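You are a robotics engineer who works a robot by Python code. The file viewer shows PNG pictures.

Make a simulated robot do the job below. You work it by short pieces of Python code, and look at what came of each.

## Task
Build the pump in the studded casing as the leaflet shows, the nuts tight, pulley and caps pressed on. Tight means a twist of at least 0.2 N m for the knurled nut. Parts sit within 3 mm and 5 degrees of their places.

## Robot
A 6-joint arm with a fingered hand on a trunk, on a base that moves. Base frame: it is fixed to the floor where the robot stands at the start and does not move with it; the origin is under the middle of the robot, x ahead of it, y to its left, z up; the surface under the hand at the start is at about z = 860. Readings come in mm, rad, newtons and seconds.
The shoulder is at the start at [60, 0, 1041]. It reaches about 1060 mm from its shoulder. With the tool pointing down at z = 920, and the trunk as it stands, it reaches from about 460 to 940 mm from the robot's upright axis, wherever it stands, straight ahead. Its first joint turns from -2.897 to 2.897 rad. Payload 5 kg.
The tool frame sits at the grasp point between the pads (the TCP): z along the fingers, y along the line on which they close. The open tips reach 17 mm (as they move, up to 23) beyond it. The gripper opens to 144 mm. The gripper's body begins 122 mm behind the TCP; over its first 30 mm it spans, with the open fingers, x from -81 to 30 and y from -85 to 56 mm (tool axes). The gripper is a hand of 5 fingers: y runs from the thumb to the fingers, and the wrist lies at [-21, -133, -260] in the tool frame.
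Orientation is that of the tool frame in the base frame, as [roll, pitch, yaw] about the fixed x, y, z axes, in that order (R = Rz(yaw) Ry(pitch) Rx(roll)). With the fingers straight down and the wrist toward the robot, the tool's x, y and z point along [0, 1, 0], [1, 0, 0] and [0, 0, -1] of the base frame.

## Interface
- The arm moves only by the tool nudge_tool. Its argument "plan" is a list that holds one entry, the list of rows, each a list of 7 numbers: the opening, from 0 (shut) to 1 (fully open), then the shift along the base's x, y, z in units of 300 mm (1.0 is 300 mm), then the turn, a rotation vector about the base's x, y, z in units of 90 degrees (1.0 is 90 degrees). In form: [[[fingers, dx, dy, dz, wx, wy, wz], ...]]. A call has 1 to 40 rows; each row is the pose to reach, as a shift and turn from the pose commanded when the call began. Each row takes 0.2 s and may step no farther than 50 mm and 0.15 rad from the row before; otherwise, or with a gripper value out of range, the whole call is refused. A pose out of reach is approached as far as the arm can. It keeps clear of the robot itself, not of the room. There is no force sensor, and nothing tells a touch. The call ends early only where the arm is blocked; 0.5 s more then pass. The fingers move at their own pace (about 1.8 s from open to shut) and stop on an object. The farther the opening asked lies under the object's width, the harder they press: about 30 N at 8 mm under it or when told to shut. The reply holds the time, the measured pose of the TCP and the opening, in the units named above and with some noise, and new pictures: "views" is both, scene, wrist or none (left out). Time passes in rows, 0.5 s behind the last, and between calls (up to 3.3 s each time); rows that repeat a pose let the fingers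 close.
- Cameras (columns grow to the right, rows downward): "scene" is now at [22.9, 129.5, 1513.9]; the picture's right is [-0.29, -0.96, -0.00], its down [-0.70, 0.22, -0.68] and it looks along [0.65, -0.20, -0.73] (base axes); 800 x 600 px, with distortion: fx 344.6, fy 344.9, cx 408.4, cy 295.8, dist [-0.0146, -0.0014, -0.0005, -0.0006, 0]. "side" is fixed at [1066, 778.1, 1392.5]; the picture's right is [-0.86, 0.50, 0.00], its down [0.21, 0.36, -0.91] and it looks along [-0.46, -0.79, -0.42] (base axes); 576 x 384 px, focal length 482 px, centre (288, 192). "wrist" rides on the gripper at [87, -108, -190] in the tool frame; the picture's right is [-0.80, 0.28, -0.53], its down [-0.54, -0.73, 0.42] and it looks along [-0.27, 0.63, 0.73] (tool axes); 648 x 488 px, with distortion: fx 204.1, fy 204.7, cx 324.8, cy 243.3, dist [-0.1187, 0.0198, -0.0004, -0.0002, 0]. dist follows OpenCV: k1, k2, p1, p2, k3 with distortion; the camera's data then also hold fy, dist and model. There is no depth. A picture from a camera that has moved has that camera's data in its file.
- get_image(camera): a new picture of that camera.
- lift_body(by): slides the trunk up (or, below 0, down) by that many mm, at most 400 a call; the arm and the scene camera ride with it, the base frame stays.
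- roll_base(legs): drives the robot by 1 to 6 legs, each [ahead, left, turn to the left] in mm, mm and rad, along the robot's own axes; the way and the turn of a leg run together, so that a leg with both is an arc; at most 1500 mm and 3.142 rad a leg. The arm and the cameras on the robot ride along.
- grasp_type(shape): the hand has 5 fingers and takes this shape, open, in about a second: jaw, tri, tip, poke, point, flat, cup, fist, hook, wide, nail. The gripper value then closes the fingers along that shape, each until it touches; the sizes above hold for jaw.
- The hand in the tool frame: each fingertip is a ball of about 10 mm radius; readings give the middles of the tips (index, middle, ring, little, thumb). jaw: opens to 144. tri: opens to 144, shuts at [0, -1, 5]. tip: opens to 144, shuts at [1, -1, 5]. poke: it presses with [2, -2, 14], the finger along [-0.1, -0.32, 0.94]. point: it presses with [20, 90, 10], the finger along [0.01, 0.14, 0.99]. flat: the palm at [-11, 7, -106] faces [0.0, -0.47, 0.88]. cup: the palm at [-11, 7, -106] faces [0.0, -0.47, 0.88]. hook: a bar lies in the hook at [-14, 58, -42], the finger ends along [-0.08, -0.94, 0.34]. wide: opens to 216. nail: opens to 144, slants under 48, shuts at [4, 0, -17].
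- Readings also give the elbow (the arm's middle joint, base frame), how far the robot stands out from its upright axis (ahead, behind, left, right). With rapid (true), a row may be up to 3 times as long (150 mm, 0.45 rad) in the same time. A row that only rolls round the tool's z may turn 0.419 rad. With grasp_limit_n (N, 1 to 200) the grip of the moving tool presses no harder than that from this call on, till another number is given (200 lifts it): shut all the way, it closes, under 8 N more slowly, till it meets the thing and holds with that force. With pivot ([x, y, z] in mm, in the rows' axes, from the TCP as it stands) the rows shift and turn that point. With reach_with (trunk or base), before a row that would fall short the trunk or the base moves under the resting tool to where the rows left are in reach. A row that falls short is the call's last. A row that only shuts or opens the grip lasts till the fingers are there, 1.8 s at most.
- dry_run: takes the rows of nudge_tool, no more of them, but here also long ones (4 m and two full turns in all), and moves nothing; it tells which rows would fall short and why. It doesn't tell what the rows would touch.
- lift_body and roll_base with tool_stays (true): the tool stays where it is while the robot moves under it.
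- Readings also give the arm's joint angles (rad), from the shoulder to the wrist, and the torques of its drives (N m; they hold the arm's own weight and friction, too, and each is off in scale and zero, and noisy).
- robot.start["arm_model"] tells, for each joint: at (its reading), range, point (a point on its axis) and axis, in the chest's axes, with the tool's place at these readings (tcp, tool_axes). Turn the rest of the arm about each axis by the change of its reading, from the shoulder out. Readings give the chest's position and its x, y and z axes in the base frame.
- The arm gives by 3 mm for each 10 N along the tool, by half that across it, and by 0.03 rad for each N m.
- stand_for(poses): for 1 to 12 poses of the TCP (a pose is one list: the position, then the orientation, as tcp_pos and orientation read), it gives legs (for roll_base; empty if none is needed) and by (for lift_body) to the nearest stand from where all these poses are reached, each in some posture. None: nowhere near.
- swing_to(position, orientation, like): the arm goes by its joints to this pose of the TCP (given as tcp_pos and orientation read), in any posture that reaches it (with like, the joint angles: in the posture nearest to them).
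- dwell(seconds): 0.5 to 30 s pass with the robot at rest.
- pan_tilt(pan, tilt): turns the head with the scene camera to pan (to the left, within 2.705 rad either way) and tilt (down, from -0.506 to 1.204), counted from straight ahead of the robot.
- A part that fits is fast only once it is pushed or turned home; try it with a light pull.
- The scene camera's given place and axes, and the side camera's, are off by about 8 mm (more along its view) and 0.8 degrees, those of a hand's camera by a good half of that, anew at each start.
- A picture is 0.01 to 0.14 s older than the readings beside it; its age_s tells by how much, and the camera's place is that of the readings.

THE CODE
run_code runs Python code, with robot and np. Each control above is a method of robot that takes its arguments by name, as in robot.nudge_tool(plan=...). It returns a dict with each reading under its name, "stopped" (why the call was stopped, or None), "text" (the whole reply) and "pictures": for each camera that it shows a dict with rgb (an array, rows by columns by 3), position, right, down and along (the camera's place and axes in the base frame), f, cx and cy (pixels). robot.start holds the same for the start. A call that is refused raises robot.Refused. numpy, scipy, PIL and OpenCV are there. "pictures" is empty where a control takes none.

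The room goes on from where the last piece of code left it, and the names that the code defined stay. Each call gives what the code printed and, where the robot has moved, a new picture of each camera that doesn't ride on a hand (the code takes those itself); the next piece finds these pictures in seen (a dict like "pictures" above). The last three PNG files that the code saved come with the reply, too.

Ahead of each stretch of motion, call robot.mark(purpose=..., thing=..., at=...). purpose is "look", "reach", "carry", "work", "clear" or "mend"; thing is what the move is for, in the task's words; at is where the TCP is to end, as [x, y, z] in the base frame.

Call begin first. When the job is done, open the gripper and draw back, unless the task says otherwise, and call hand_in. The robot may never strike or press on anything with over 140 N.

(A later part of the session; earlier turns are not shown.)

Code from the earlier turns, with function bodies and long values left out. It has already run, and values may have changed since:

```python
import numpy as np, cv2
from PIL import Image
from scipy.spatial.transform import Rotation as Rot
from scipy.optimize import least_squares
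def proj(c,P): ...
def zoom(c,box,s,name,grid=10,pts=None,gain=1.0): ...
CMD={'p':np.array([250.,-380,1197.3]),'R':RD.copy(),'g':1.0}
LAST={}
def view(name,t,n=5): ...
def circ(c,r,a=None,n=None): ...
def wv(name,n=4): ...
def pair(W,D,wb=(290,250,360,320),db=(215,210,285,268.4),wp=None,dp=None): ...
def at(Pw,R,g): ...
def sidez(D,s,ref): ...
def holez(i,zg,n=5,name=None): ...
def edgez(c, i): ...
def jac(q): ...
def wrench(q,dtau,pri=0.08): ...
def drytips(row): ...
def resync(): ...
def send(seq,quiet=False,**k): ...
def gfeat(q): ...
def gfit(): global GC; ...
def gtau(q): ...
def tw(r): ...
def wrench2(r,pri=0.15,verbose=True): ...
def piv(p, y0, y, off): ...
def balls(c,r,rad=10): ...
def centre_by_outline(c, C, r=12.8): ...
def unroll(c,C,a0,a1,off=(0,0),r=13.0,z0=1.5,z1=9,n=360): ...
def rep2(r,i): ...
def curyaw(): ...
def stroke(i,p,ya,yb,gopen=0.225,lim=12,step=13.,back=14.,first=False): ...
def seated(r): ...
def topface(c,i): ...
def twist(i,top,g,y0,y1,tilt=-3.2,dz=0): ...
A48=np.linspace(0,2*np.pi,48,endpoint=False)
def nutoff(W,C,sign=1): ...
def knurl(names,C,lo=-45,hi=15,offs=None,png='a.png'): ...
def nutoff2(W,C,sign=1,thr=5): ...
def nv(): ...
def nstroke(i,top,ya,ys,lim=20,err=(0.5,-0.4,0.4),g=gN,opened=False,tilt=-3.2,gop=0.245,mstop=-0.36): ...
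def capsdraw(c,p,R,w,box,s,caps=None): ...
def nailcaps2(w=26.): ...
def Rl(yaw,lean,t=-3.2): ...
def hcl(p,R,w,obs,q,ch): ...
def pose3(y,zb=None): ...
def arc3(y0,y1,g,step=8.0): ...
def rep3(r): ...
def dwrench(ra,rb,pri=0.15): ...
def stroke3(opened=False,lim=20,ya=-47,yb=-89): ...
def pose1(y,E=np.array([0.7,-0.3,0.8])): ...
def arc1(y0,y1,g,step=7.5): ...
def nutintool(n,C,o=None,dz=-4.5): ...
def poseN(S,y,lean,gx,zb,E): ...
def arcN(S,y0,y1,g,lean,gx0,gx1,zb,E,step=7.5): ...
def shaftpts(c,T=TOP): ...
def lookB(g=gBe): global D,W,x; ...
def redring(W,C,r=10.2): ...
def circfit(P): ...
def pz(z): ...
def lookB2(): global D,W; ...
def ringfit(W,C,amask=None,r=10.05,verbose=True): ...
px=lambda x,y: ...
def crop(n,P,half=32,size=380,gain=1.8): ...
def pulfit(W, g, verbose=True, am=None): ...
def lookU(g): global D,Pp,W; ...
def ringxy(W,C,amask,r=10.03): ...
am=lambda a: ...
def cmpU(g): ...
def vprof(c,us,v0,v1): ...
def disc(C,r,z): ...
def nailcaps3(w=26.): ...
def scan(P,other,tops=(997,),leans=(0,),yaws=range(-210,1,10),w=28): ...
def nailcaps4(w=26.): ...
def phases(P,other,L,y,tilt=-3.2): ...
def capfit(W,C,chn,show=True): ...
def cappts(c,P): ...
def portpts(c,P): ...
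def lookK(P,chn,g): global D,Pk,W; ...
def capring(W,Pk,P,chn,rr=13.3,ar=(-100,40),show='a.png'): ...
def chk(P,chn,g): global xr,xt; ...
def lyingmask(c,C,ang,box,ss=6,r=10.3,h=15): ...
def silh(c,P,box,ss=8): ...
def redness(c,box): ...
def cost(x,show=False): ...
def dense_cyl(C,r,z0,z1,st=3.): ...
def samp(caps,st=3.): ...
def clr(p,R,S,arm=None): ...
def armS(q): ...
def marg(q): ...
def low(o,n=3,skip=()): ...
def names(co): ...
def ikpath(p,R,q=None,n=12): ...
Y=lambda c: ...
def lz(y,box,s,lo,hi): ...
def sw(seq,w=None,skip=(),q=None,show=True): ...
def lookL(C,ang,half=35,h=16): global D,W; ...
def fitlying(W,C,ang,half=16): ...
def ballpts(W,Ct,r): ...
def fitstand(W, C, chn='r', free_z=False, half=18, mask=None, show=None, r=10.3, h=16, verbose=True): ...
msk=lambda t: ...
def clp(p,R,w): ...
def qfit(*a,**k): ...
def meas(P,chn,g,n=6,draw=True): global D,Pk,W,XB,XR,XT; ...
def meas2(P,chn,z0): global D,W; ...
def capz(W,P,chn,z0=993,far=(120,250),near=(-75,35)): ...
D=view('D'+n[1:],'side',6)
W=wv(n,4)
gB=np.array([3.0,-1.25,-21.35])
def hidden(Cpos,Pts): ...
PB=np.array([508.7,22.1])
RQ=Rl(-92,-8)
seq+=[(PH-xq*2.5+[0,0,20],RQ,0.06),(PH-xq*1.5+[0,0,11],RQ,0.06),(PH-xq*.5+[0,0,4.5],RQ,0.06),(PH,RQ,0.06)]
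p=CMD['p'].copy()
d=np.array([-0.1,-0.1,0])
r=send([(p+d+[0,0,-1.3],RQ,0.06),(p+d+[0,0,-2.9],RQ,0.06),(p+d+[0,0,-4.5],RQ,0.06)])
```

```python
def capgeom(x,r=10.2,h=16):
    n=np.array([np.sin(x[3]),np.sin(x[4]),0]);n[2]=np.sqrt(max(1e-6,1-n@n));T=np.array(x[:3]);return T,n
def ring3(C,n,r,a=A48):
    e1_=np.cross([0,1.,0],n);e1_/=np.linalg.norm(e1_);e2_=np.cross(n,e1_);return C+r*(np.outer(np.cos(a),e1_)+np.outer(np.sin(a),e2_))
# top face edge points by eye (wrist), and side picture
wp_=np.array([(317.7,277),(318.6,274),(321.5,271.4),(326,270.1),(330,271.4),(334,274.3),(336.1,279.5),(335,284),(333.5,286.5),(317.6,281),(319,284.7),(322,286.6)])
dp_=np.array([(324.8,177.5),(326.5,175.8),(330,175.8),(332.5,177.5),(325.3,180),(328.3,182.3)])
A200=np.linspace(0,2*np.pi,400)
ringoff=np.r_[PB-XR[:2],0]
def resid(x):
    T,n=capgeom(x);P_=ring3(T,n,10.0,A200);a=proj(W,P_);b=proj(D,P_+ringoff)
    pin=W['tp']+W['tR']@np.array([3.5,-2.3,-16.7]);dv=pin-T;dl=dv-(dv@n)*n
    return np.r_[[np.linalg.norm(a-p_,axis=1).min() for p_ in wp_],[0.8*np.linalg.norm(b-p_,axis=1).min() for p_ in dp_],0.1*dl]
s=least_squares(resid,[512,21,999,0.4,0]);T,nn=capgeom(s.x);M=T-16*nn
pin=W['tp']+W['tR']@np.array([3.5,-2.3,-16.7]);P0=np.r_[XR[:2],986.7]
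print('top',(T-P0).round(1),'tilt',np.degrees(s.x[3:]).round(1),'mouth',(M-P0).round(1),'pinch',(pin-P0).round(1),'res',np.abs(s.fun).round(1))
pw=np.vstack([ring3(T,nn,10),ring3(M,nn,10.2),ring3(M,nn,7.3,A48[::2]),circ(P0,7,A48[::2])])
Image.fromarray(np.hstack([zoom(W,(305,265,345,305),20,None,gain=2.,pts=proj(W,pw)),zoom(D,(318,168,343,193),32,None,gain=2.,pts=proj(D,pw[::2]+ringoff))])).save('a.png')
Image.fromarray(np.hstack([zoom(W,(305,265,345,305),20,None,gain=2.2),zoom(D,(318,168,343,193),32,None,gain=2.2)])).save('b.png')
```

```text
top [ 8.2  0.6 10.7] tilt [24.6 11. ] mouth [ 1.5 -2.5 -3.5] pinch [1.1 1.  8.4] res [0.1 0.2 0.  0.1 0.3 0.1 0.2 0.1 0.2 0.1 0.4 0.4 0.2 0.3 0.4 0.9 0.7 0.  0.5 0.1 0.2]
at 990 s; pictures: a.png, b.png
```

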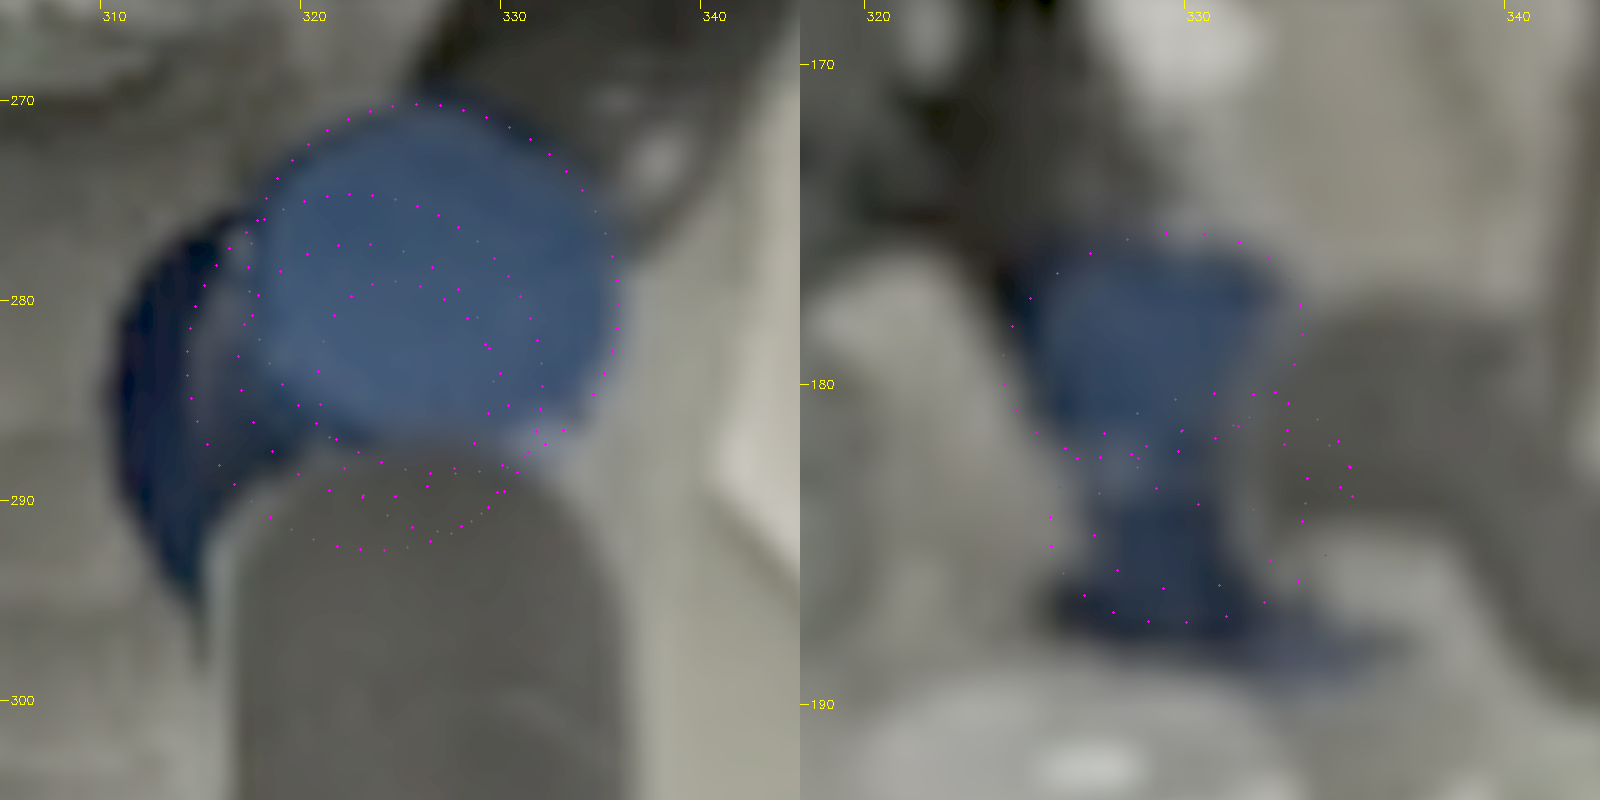

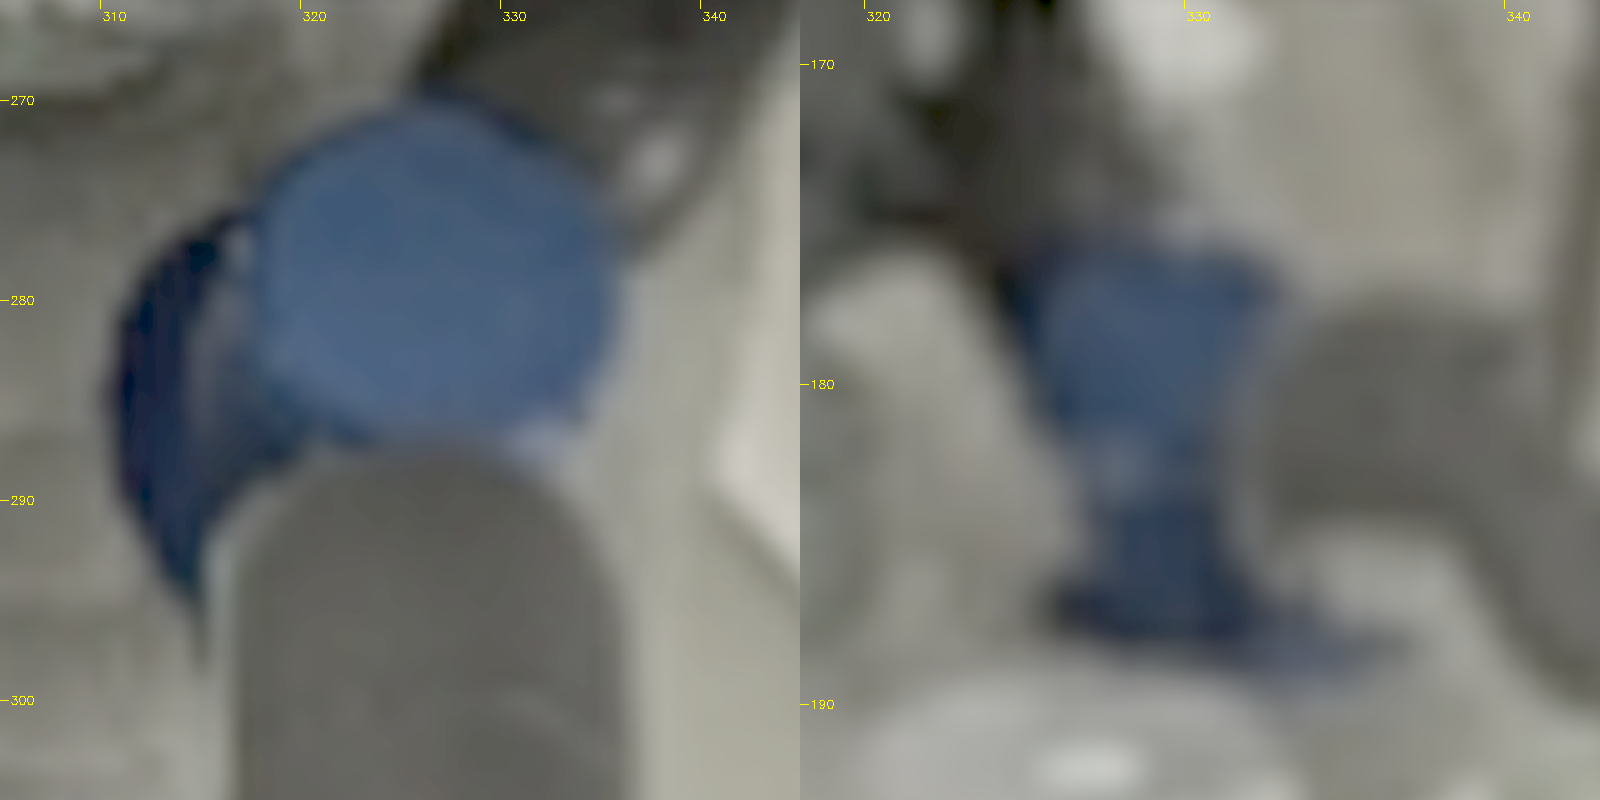

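```python
p=CMD['p'].copy()
for dx,dz in ((-4,1.3),(-7,1.3),(-7,-1)): print(dx,dz,clp(W['tp']+[dx,0,dz],RQ,16))
robot.mark(purpose='mend',thing='blue cap, tipped on its port',at=[float(p[0]-5),float(p[1]),float(p[2]+1)])
r=send([(p+[-1.2,0,0.5],RQ,0.06),(p+[-2.6,-0.1,1.0],RQ,0.06),(p+[-4.0,-0.2,1.4],RQ,0.06)]);wrench2(r)
def look3(P,n=3):
    global W,D
    nm=nv();W=wv(nm,n);D=view('D'+nm[1:],'side',n);P0=np.r_[P[:2],992.7];u=proj(W,np.r_[P[:2],990]);v=proj(D,np.r_[P[:2],988])
    wb=(u[0]-20,u[1]-20,u[0]+20,u[1]+20);db=(v[0]-12.5,v[1]-12.5,v[0]+12.5,v[1]+12.5)
    pw=np.vstack([circ(P0+[0,0,8],10.2,A48),circ(P0-[0,0,16],13.8,A48)])
    Image.fromarray(pair(W,D,wb,db,wp=proj(W,pw),dp=proj(D,pw[::2]))).save('a.png');Image.fromarray(pair(W,D,wb,db)).save('b.png')
look3(PB)
```

```text
-4 1.3 {'pulley': 7.4, 'boss': 11.2, 'st2': 64.5, 'st3': 2.5, 'st1': 23.6, 'leaf': 65.2, 'rcap': 23.4}
-7 1.3 {'pulley': 10.2, 'boss': 14.0, 'st2': 67.2, 'st3': 0.6, 'st1': 26.6, 'leaf': 64.6, 'rcap': 25.4}
-7 -1 {'pulley': 10.2, 'boss': 13.3, 'st2': 66.3, 'st3': -0.6, 'st1': 26.4, 'leaf': 64.4, 'rcap': 24.2}
t 991.2 stop None tcp [498.5  19.8 980.6] err [ 0.81 -0.77 -0.28] rot err(deg) [ 0.07 -0.1   0.16] gap 9.0
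  tips [[5.2, 13.3, -15.9], [-12.0, -5.3, -76.8], [-35.0, -8.5, -88.1], [-50.5, -10.2, -95.3], [2.7, -16.2, -17.8]]
  q [-0.349, 0.356, 0.0, 1.974, -1.068, 1.534, 1.78] tau [-0.57, -20.81, 0.28, -11.43, -1.54, 1.02, -0.02] chest [1.6, 0.9, 1172.5]
   F [-0.6  0.6 -0.1] M [-0.01  0.03  0.06] Mz 0.06 +- 0.06 chi 3.4
W286 tool [498.66  19.81 980.64] err [ 0.97 -0.76 -0.24] rot [ 0.03 -0.1   0.12] cam-reading [0.32 0.03 0.08]
at 991 s; pictures: scene, side, a.png, b.png
```

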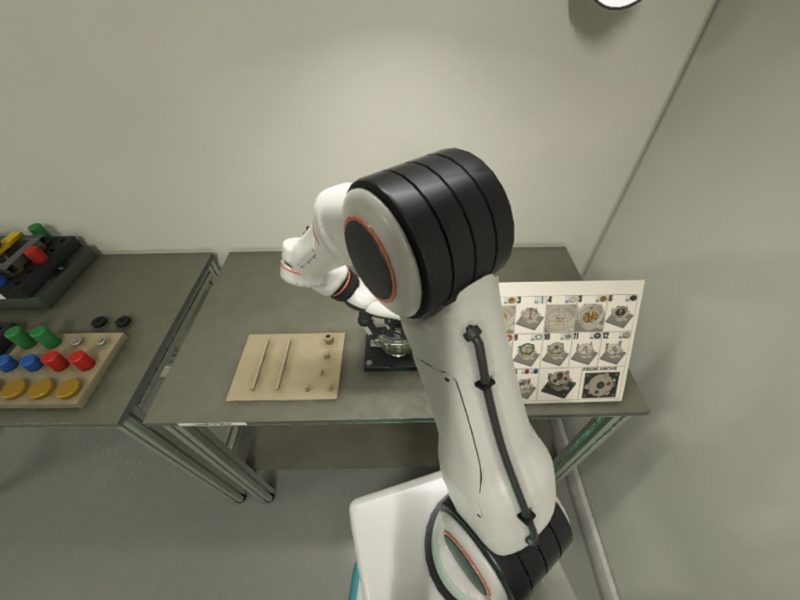

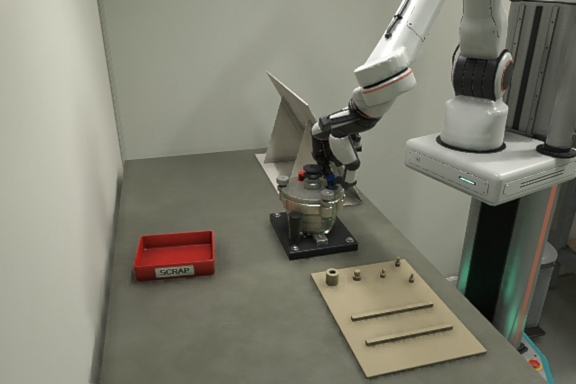

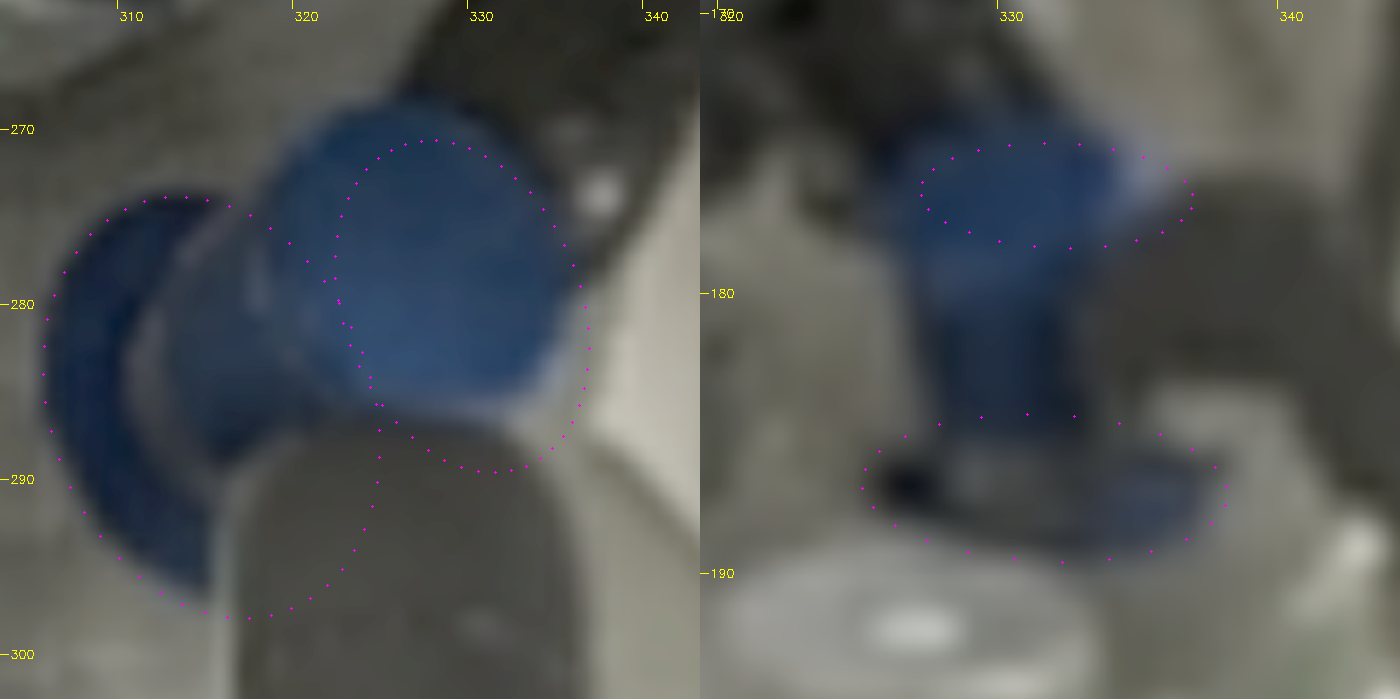

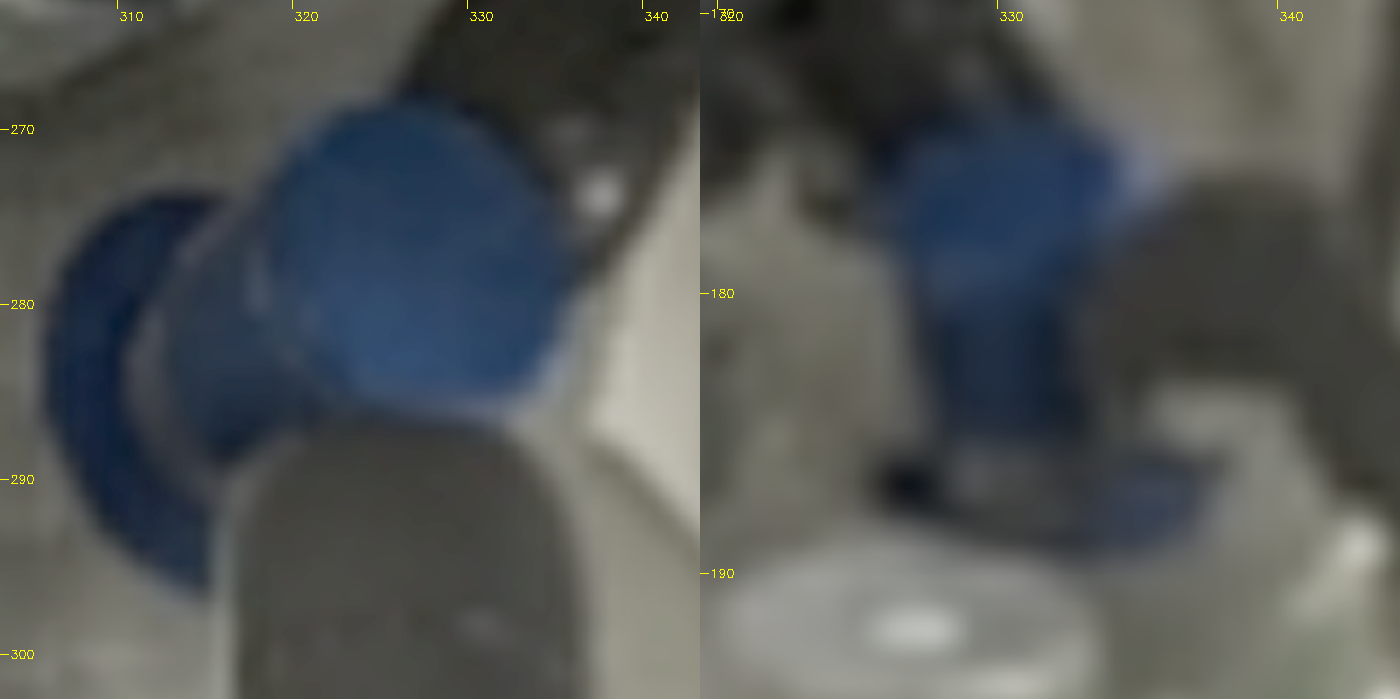

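```python
def fitpose(wtop,wbot,dtop,dbot,x0,P=PB):
    v=W['position']-np.r_[P,977];az=np.degrees(np.arctan2(v[1],v[0]))
    xr_=qfit([(W,1,'y',(az-80,az+55))],np.r_[P[:2],976.7],13.8,free='xy',rng=2.5);ro=np.r_[P-xr_[:2],0]+DOFF
    def resid(x):
        T,n=capgeom(x);Pt=ring3(T,n,10.0,A200);Pb=ring3(T-16*n,n,10.2,A200);o=[]
        for c,Q,pts,w in ((W,Pt,wtop,1),(W,Pb,wbot,1),(D,Pt+ro,dtop,1),(D,Pb+ro,dbot,1)):
            a=proj(c,Q);o+=[w*np.linalg.norm(a-np.array(p_),axis=1).min() for p_ in pts]
        return np.array(o)
    s=least_squares(resid,x0);T,nn=capgeom(s.x);M=T-16*nn;P0=np.r_[xr_[:2],986.7]
    tp=np.array(LAST['fingertips']);pin=W['tp']+W['tR']@((tp[0]+tp[4])/2)
    print('top',(T-P0).round(1),'tilt',np.degrees(s.x[3:]).round(1),'mouth',(M-P0).round(1),'pinch',(pin-P0).round(1),'res',np.abs(s.fun).round(1))
    pw=np.vstack([ring3(T,nn,10),ring3(M,nn,10.2),circ(P0,7,A48[::2]),circ(P0-[0,0,10],13.8,A48)]);u=proj(W,P0+[0,0,3]);v=proj(D,P0+ro)
    Image.fromarray(np.hstack([zoom(W,(u[0]-20,u[1]-20,u[0]+20.01,u[1]+20.01),20,None,gain=2.,pts=proj(W,pw))[:800],zoom(D,(v[0]-12.5,v[1]-12.5,v[0]+12.51,v[1]+12.51),32,None,gain=2.,pts=proj(D,pw[::2]+ro))[:800]])).save('c.png')
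    return T-P0,nn
DOFF=np.array([0.2,-0.6,0])
fitpose([(319,275),(320.5,271),(323,269),(326.5,268.2),(330,269.5),(333.5,273),(335.8,278),(335.4,283),(333,286.3),(328,286.5),(323,284),(320,279.5)],[(312.5,283),(313.2,279),(315.3,275.5),(313.6,287.5)],[(326,177),(327.5,174.6),(331,173.3),(334,174),(328.5,179.3)],[(328,184.9),(330,185.3),(332,185.1)],[512,22,1000,0.25,0])
```

```text
top [ 4.6  0.6 15.7] tilt [13.9  0.5] mouth [0.8 0.4 0.2] pinch [-3.7  0.2 10. ] res [0.  0.1 0.2 0.5 0.2 0.2 0.2 0.  0.5 0.1 0.1 0.2 0.  0.4 0.1 0.6 0.5 0.  0.4 0.2 0.6 0.1 0.1 0.1]
at 991 s; pictures: c.png
```

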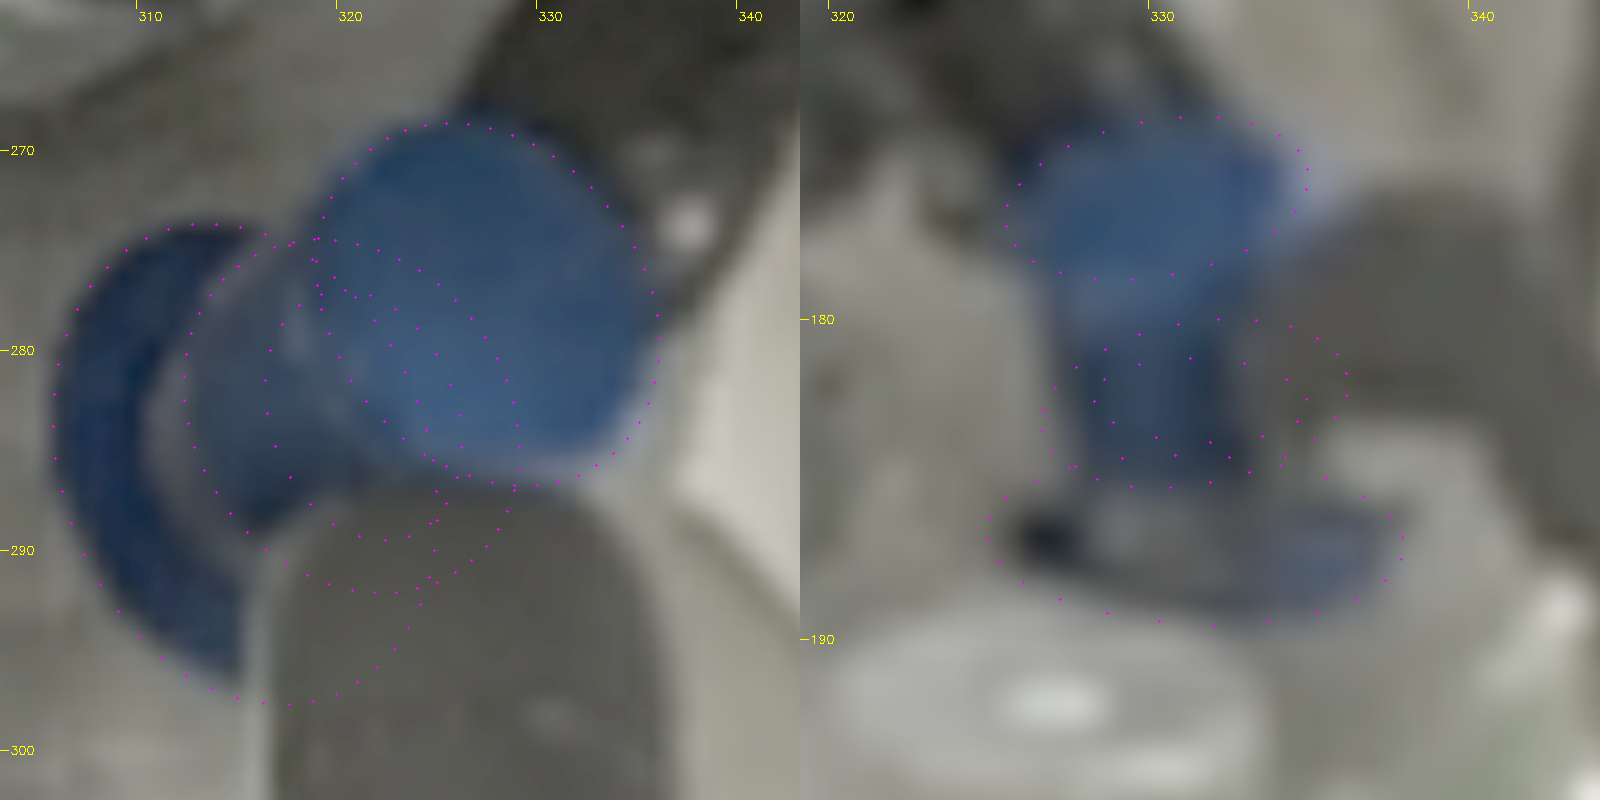

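```python
p=CMD['p'].copy();piv=p+RQ@np.array([10.,-1.5,-17])
def turned(d,dyaw):
    Rz_=Rot.from_euler('z',dyaw,degrees=True).as_matrix();return (piv+np.array(d)+Rz_@(p-piv),Rz_@RQ,0.06)
seq=[turned((-1.0,-0.1,-1.2),0.7),turned((-2.2,-0.2,-2.6),1.8),turned((-3.4,-0.2,-3.9),3),turned((-4.2,-0.2,-5.0),4)]
for s_ in seq: print(clp(s_[0]+[1.2,-0.8,-0.3],s_[1],11))
r=send(seq);wrench2(r);look3(PB)
```

```text
{'pulley': 7.5, 'boss': 11.7, 'st2': 64.6, 'st3': 2.6, 'st1': 25.6, 'leaf': 64.2, 'rcap': 24.1}
{'pulley': 8.0, 'boss': 11.9, 'st2': 64.2, 'st3': 1.5, 'st1': 27.5, 'leaf': 63.6, 'rcap': 23.4}
{'pulley': 8.4, 'boss': 11.9, 'st2': 63.7, 'st3': 0.8, 'st1': 29.5, 'leaf': 63.0, 'rcap': 22.9}
{'pulley': 8.5, 'boss': 11.7, 'st2': 63.1, 'st3': 0.3, 'st1': 30.9, 'leaf': 62.6, 'rcap': 22.3}
t 992.5 stop None tcp [495.4  19.3 978. ] err [ 1.74 -0.22  2.12] rot err(deg) [-0.39  0.06  0.17] gap 7.5
  tips [[5.2, 13.3, -15.9], [-12.2, -6.3, -69.0], [-35.0, -10.2, -80.9], [-50.7, -12.1, -89.6], [2.8, -16.7, -17.0]]
  q [-0.363, 0.339, 0.0, 2.014, -1.091, 1.487, 1.778] tau [0.24, -18.26, 0.13, -8.78, -1.08, 1.22, -0.02] chest [1.4, 1.2, 1172.6]
   F [-2.  -1.2 -5.2] M [-0.01  0.01 -0.02] Mz -0.02 +- 0.06 chi 2.1
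W287 tool [495.71  20.06 977.42] err [2.05 0.54 1.54] rot [-0.36  0.02  0.15] cam-reading [ 0.62  1.52 -1.16]
at 992 s; pictures: scene, side, a.png, b.png
```

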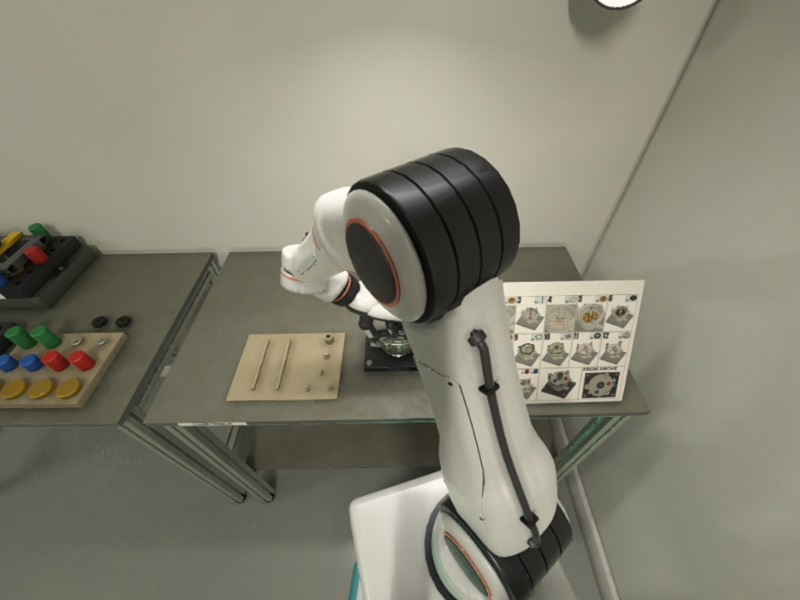

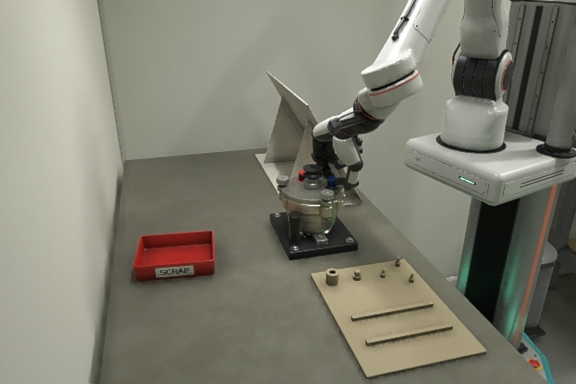

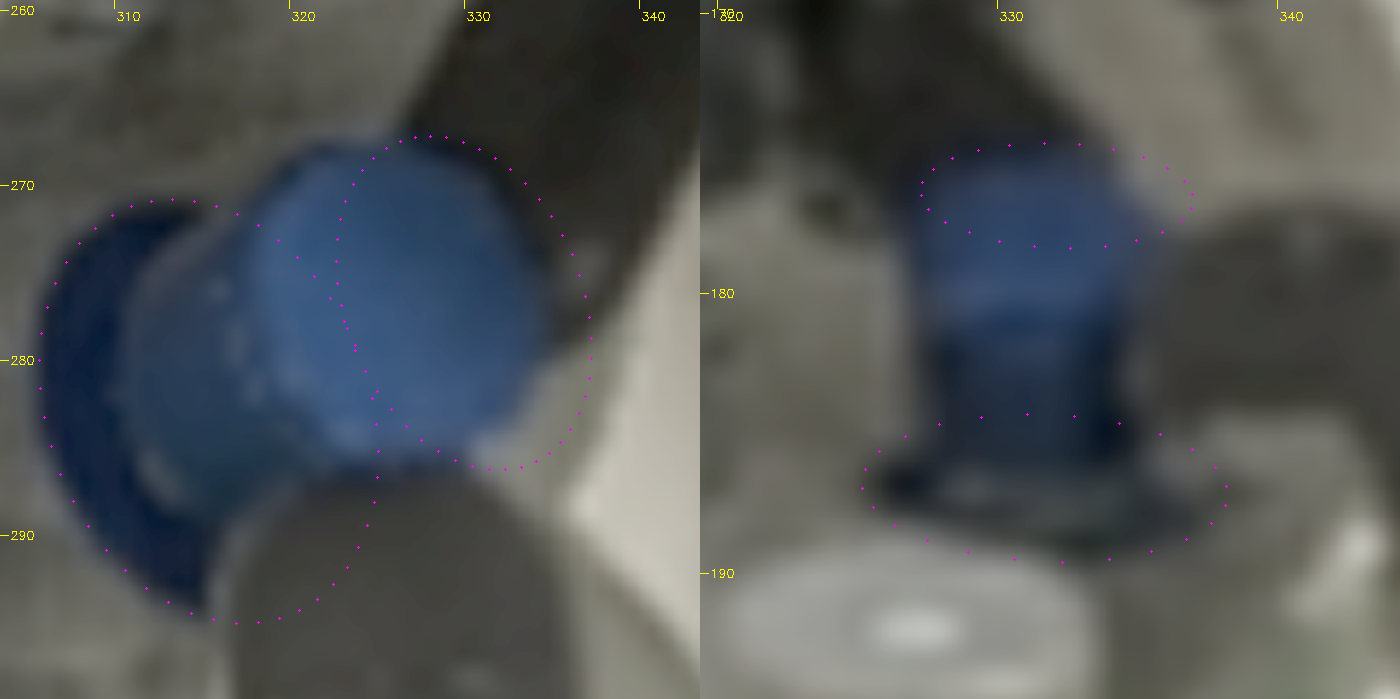

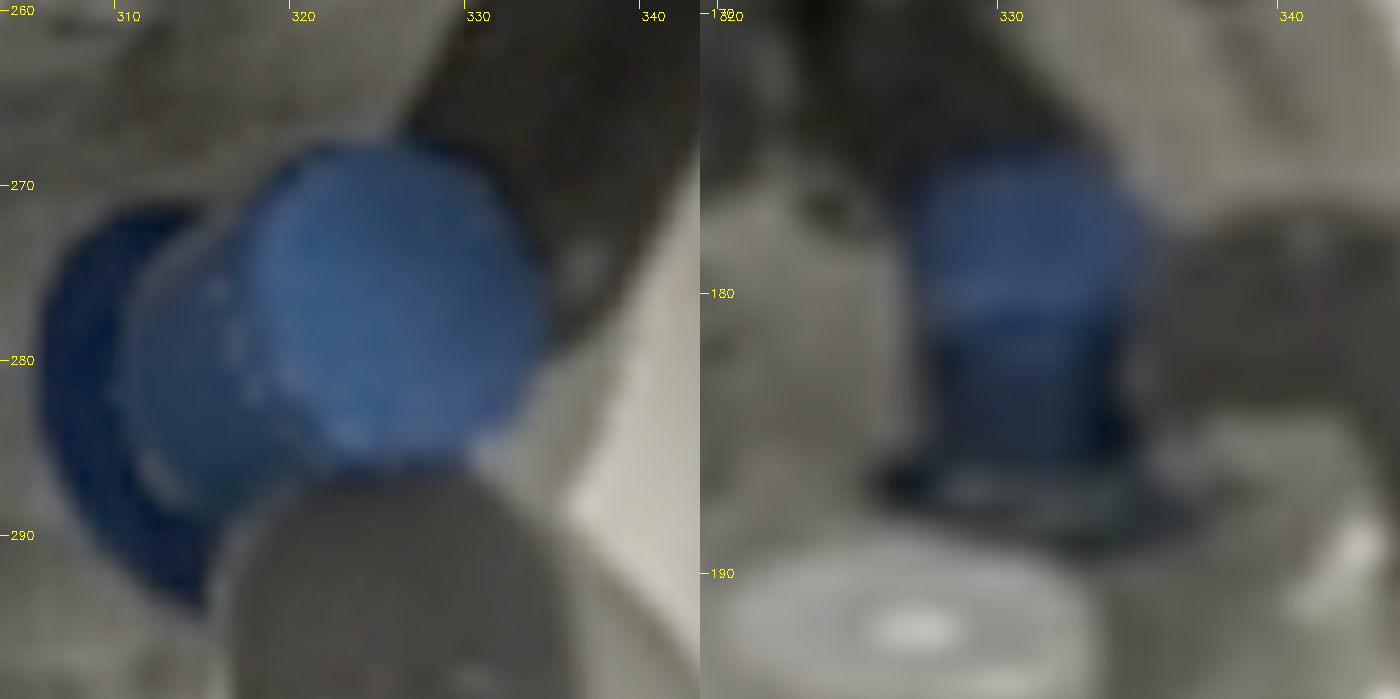

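```python
fitpose([(317.8,276),(318.7,272),(321,269),(324.5,267.6),(329,268.2),(332,270.5),(334.7,277),(334,282),(331,285),(326,286),(322,284.5),(319,280.5)],[(310.8,281),(311.3,276.5),(314,273.2),(312,285.5),(315,288.6)],[(326.8,177.5),(327.5,175.6),(331,174.5),(334.3,175.8),(335.8,178),(330.5,180.5)],[(328.3,185.7),(331,186.2),(333.5,185.9)],[511,22,999,0.2,0])
print(clp(W['tp'],W['tR'],11),LAST['fingertips'])
Image.fromarray(W['rgb']).resize((1296,976),Image.BICUBIC).save('a.png')
zoom(D,(305,155,355,200),22,'b.png',gain=1.8)
```

```text
top [ 3.1  1.6 13. ] tilt [9.8 7.3] mouth [ 0.4 -0.5 -2.7] pinch [-7.3 -0.   6.3] res [0.  0.3 0.3 0.1 0.3 0.4 0.  0.1 0.5 0.2 0.2 0.  0.  0.  0.2 0.4 0.3 0.5 0.1 0.2 0.4 0.1 0.4 0.2 0.2 0.1]
{'pulley': 7.0, 'boss': 11.2, 'st2': 63.2, 'st3': 2.5, 'st1': 30.2, 'leaf': 64.9, 'rcap': 23.7} [[5.2, 13.3, -15.9], [-12.2, -6.3, -69.0], [-35.0, -10.2, -80.9], [-50.7, -12.1, -89.6], [2.8, -16.7, -17.0]]
at 992 s; pictures: c.png, a.png, b.png
```

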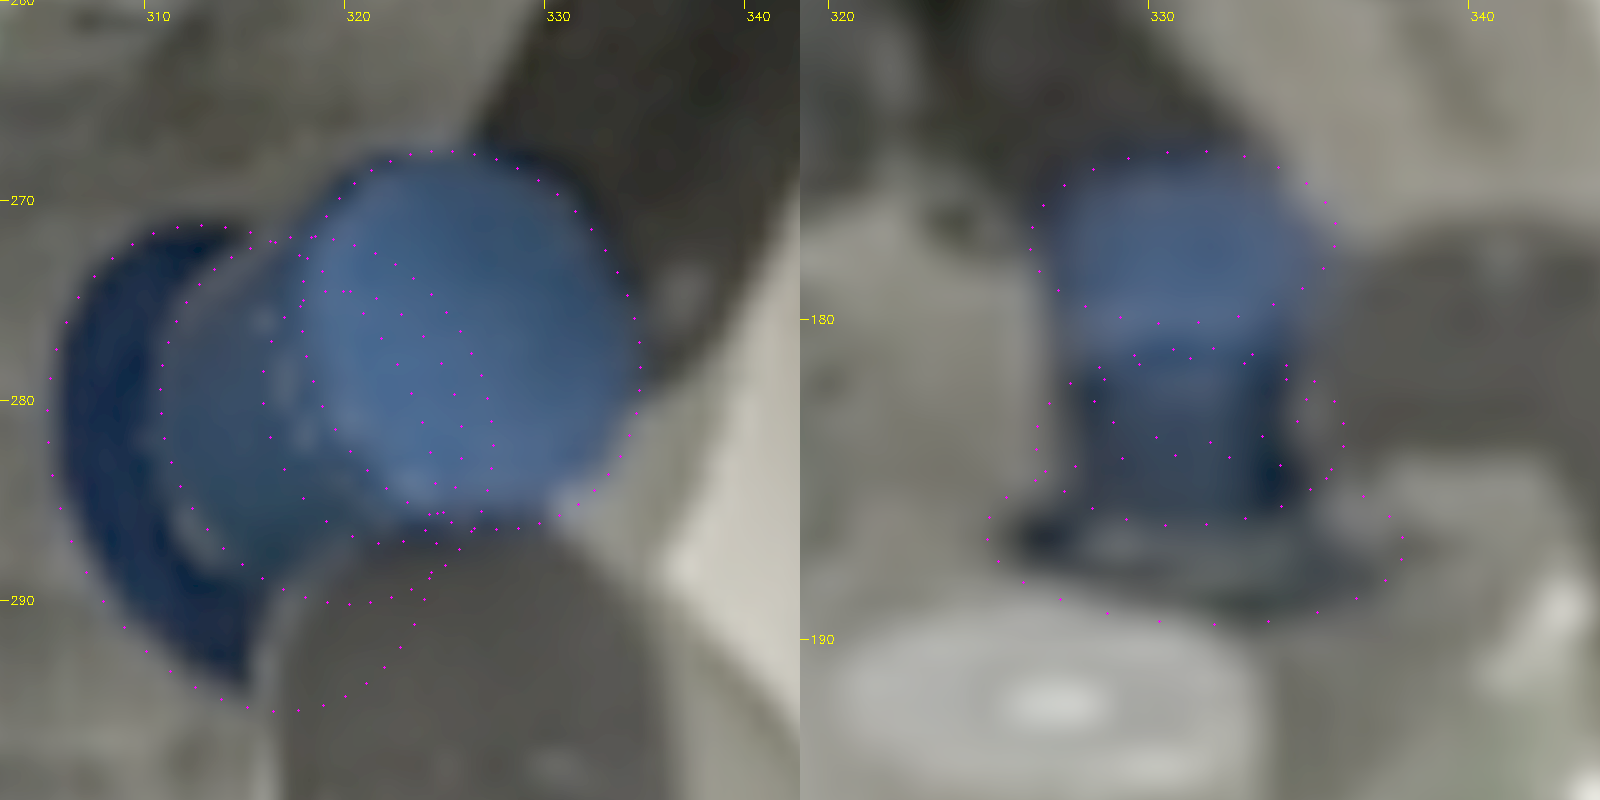

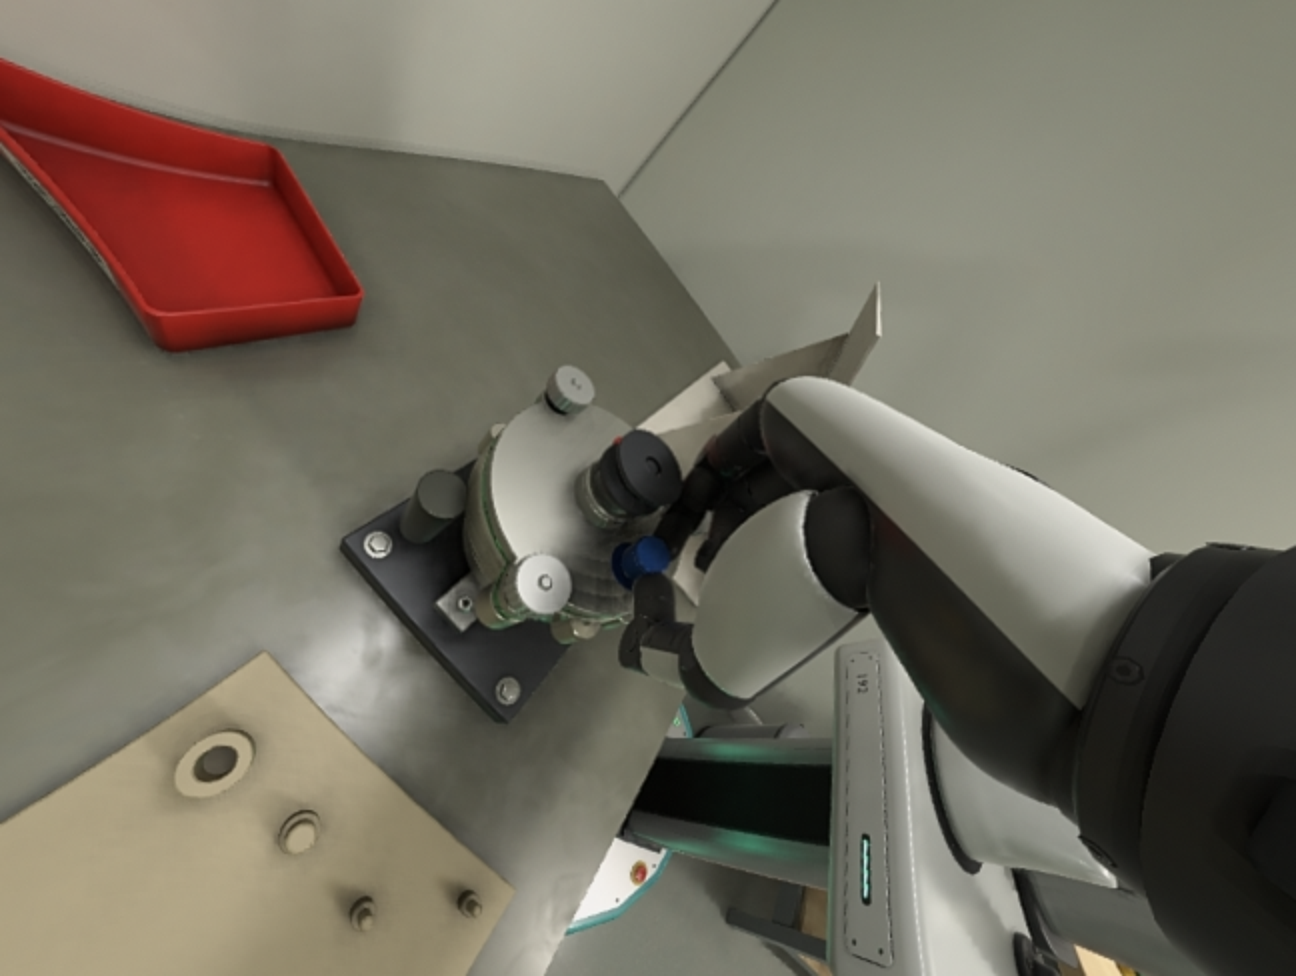

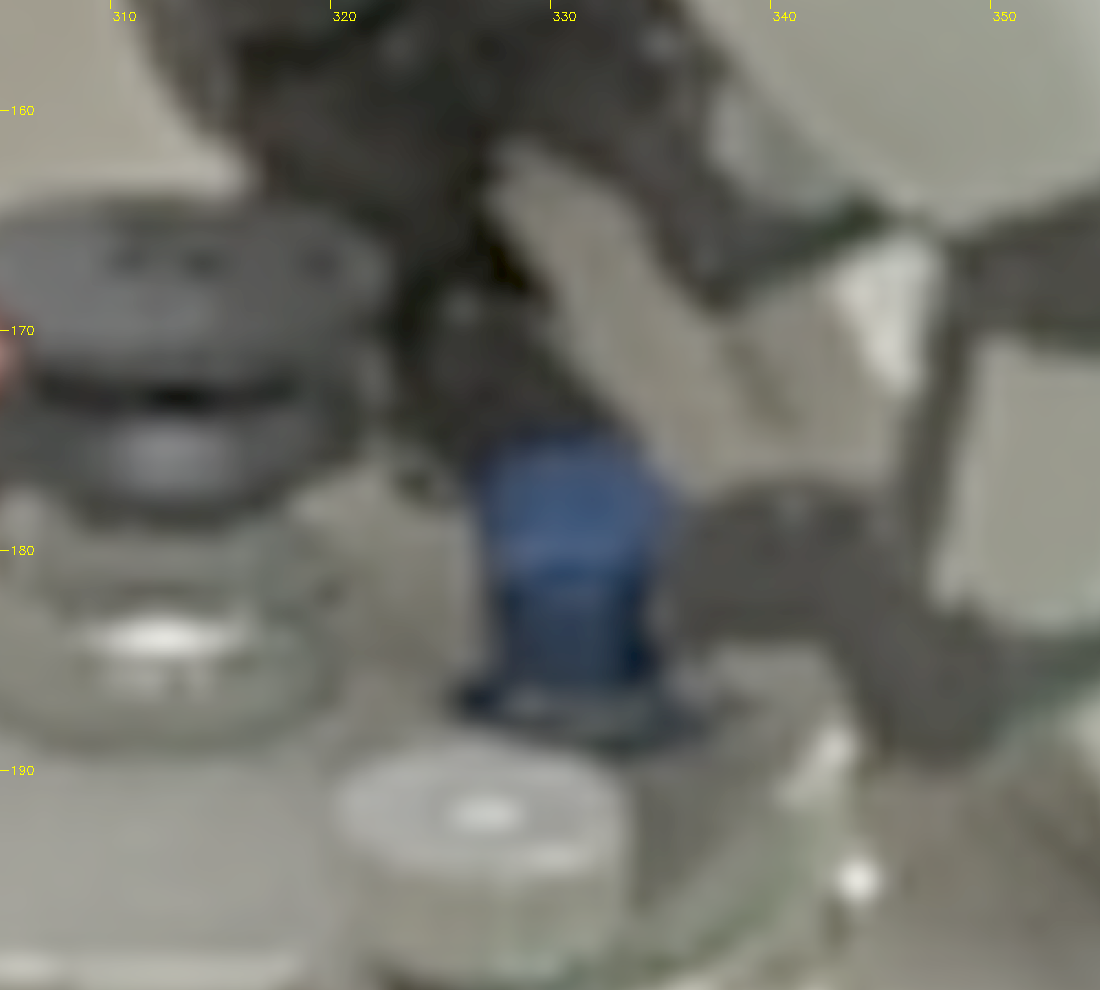

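```python
p=CMD['p'].copy();R_=CMD['R'].copy();RQ2=Rl(-90,-8)
PT2=at(np.r_[PB,999.5],RQ2,gB)-np.array([1.2,-0.6,0]);print(p,PT2,clp(PT2+[1.2,-0.6,0],RQ2,26))
r=send([(p+[0.5,0,2.5],R_,0.06),(p+[0.8,0,3.2],R_,0.18),(np.r_[(p[:2]+PT2[:2])/2,p[2]+3.5],RQ2,0.18),(np.r_[PT2[:2],p[2]+3.5],RQ2,0.18)]);wrench2(r);look3(PB,5)
```

```text
[493.66  19.52 975.88] [501.57  20.26 978.88] {'pulley': 5.1, 'boss': 6.8, 'st2': 58.9, 'st3': 3.3, 'st1': 21.5, 'leaf': 65.5, 'rcap': 17.0}
t 994.8 stop None tcp [502.   20.3 980.2] err [0.43 0.04 0.82] rot err(deg) [ 0.13 -0.15  0.1 ] gap 27.5
  tips [[2.9, 24.7, -16.1], [-11.7, -6.6, -67.6], [-35.2, -10.1, -78.2], [-51.1, -12.5, -88.0], [3.0, -24.2, -18.1]]
  q [-0.351, 0.358, 0.0, 1.976, -1.077, 1.511, 1.768] tau [-0.17, -21.46, -0.06, -11.19, -1.57, 0.84, 0.01] chest [1.5, 1.0, 1172.5]
   F [-0.2  0.1 -0.5] M [0.09 0.02 0.06] Mz 0.06 +- 0.06 chi 1.8
W288 tool [502.44  21.04 979.67] err [0.87 0.78 0.29] rot [ 0.16 -0.07  0.11] cam-reading [ 0.87  1.48 -1.07]
at 995 s; pictures: scene, side, a.png, b.png
```

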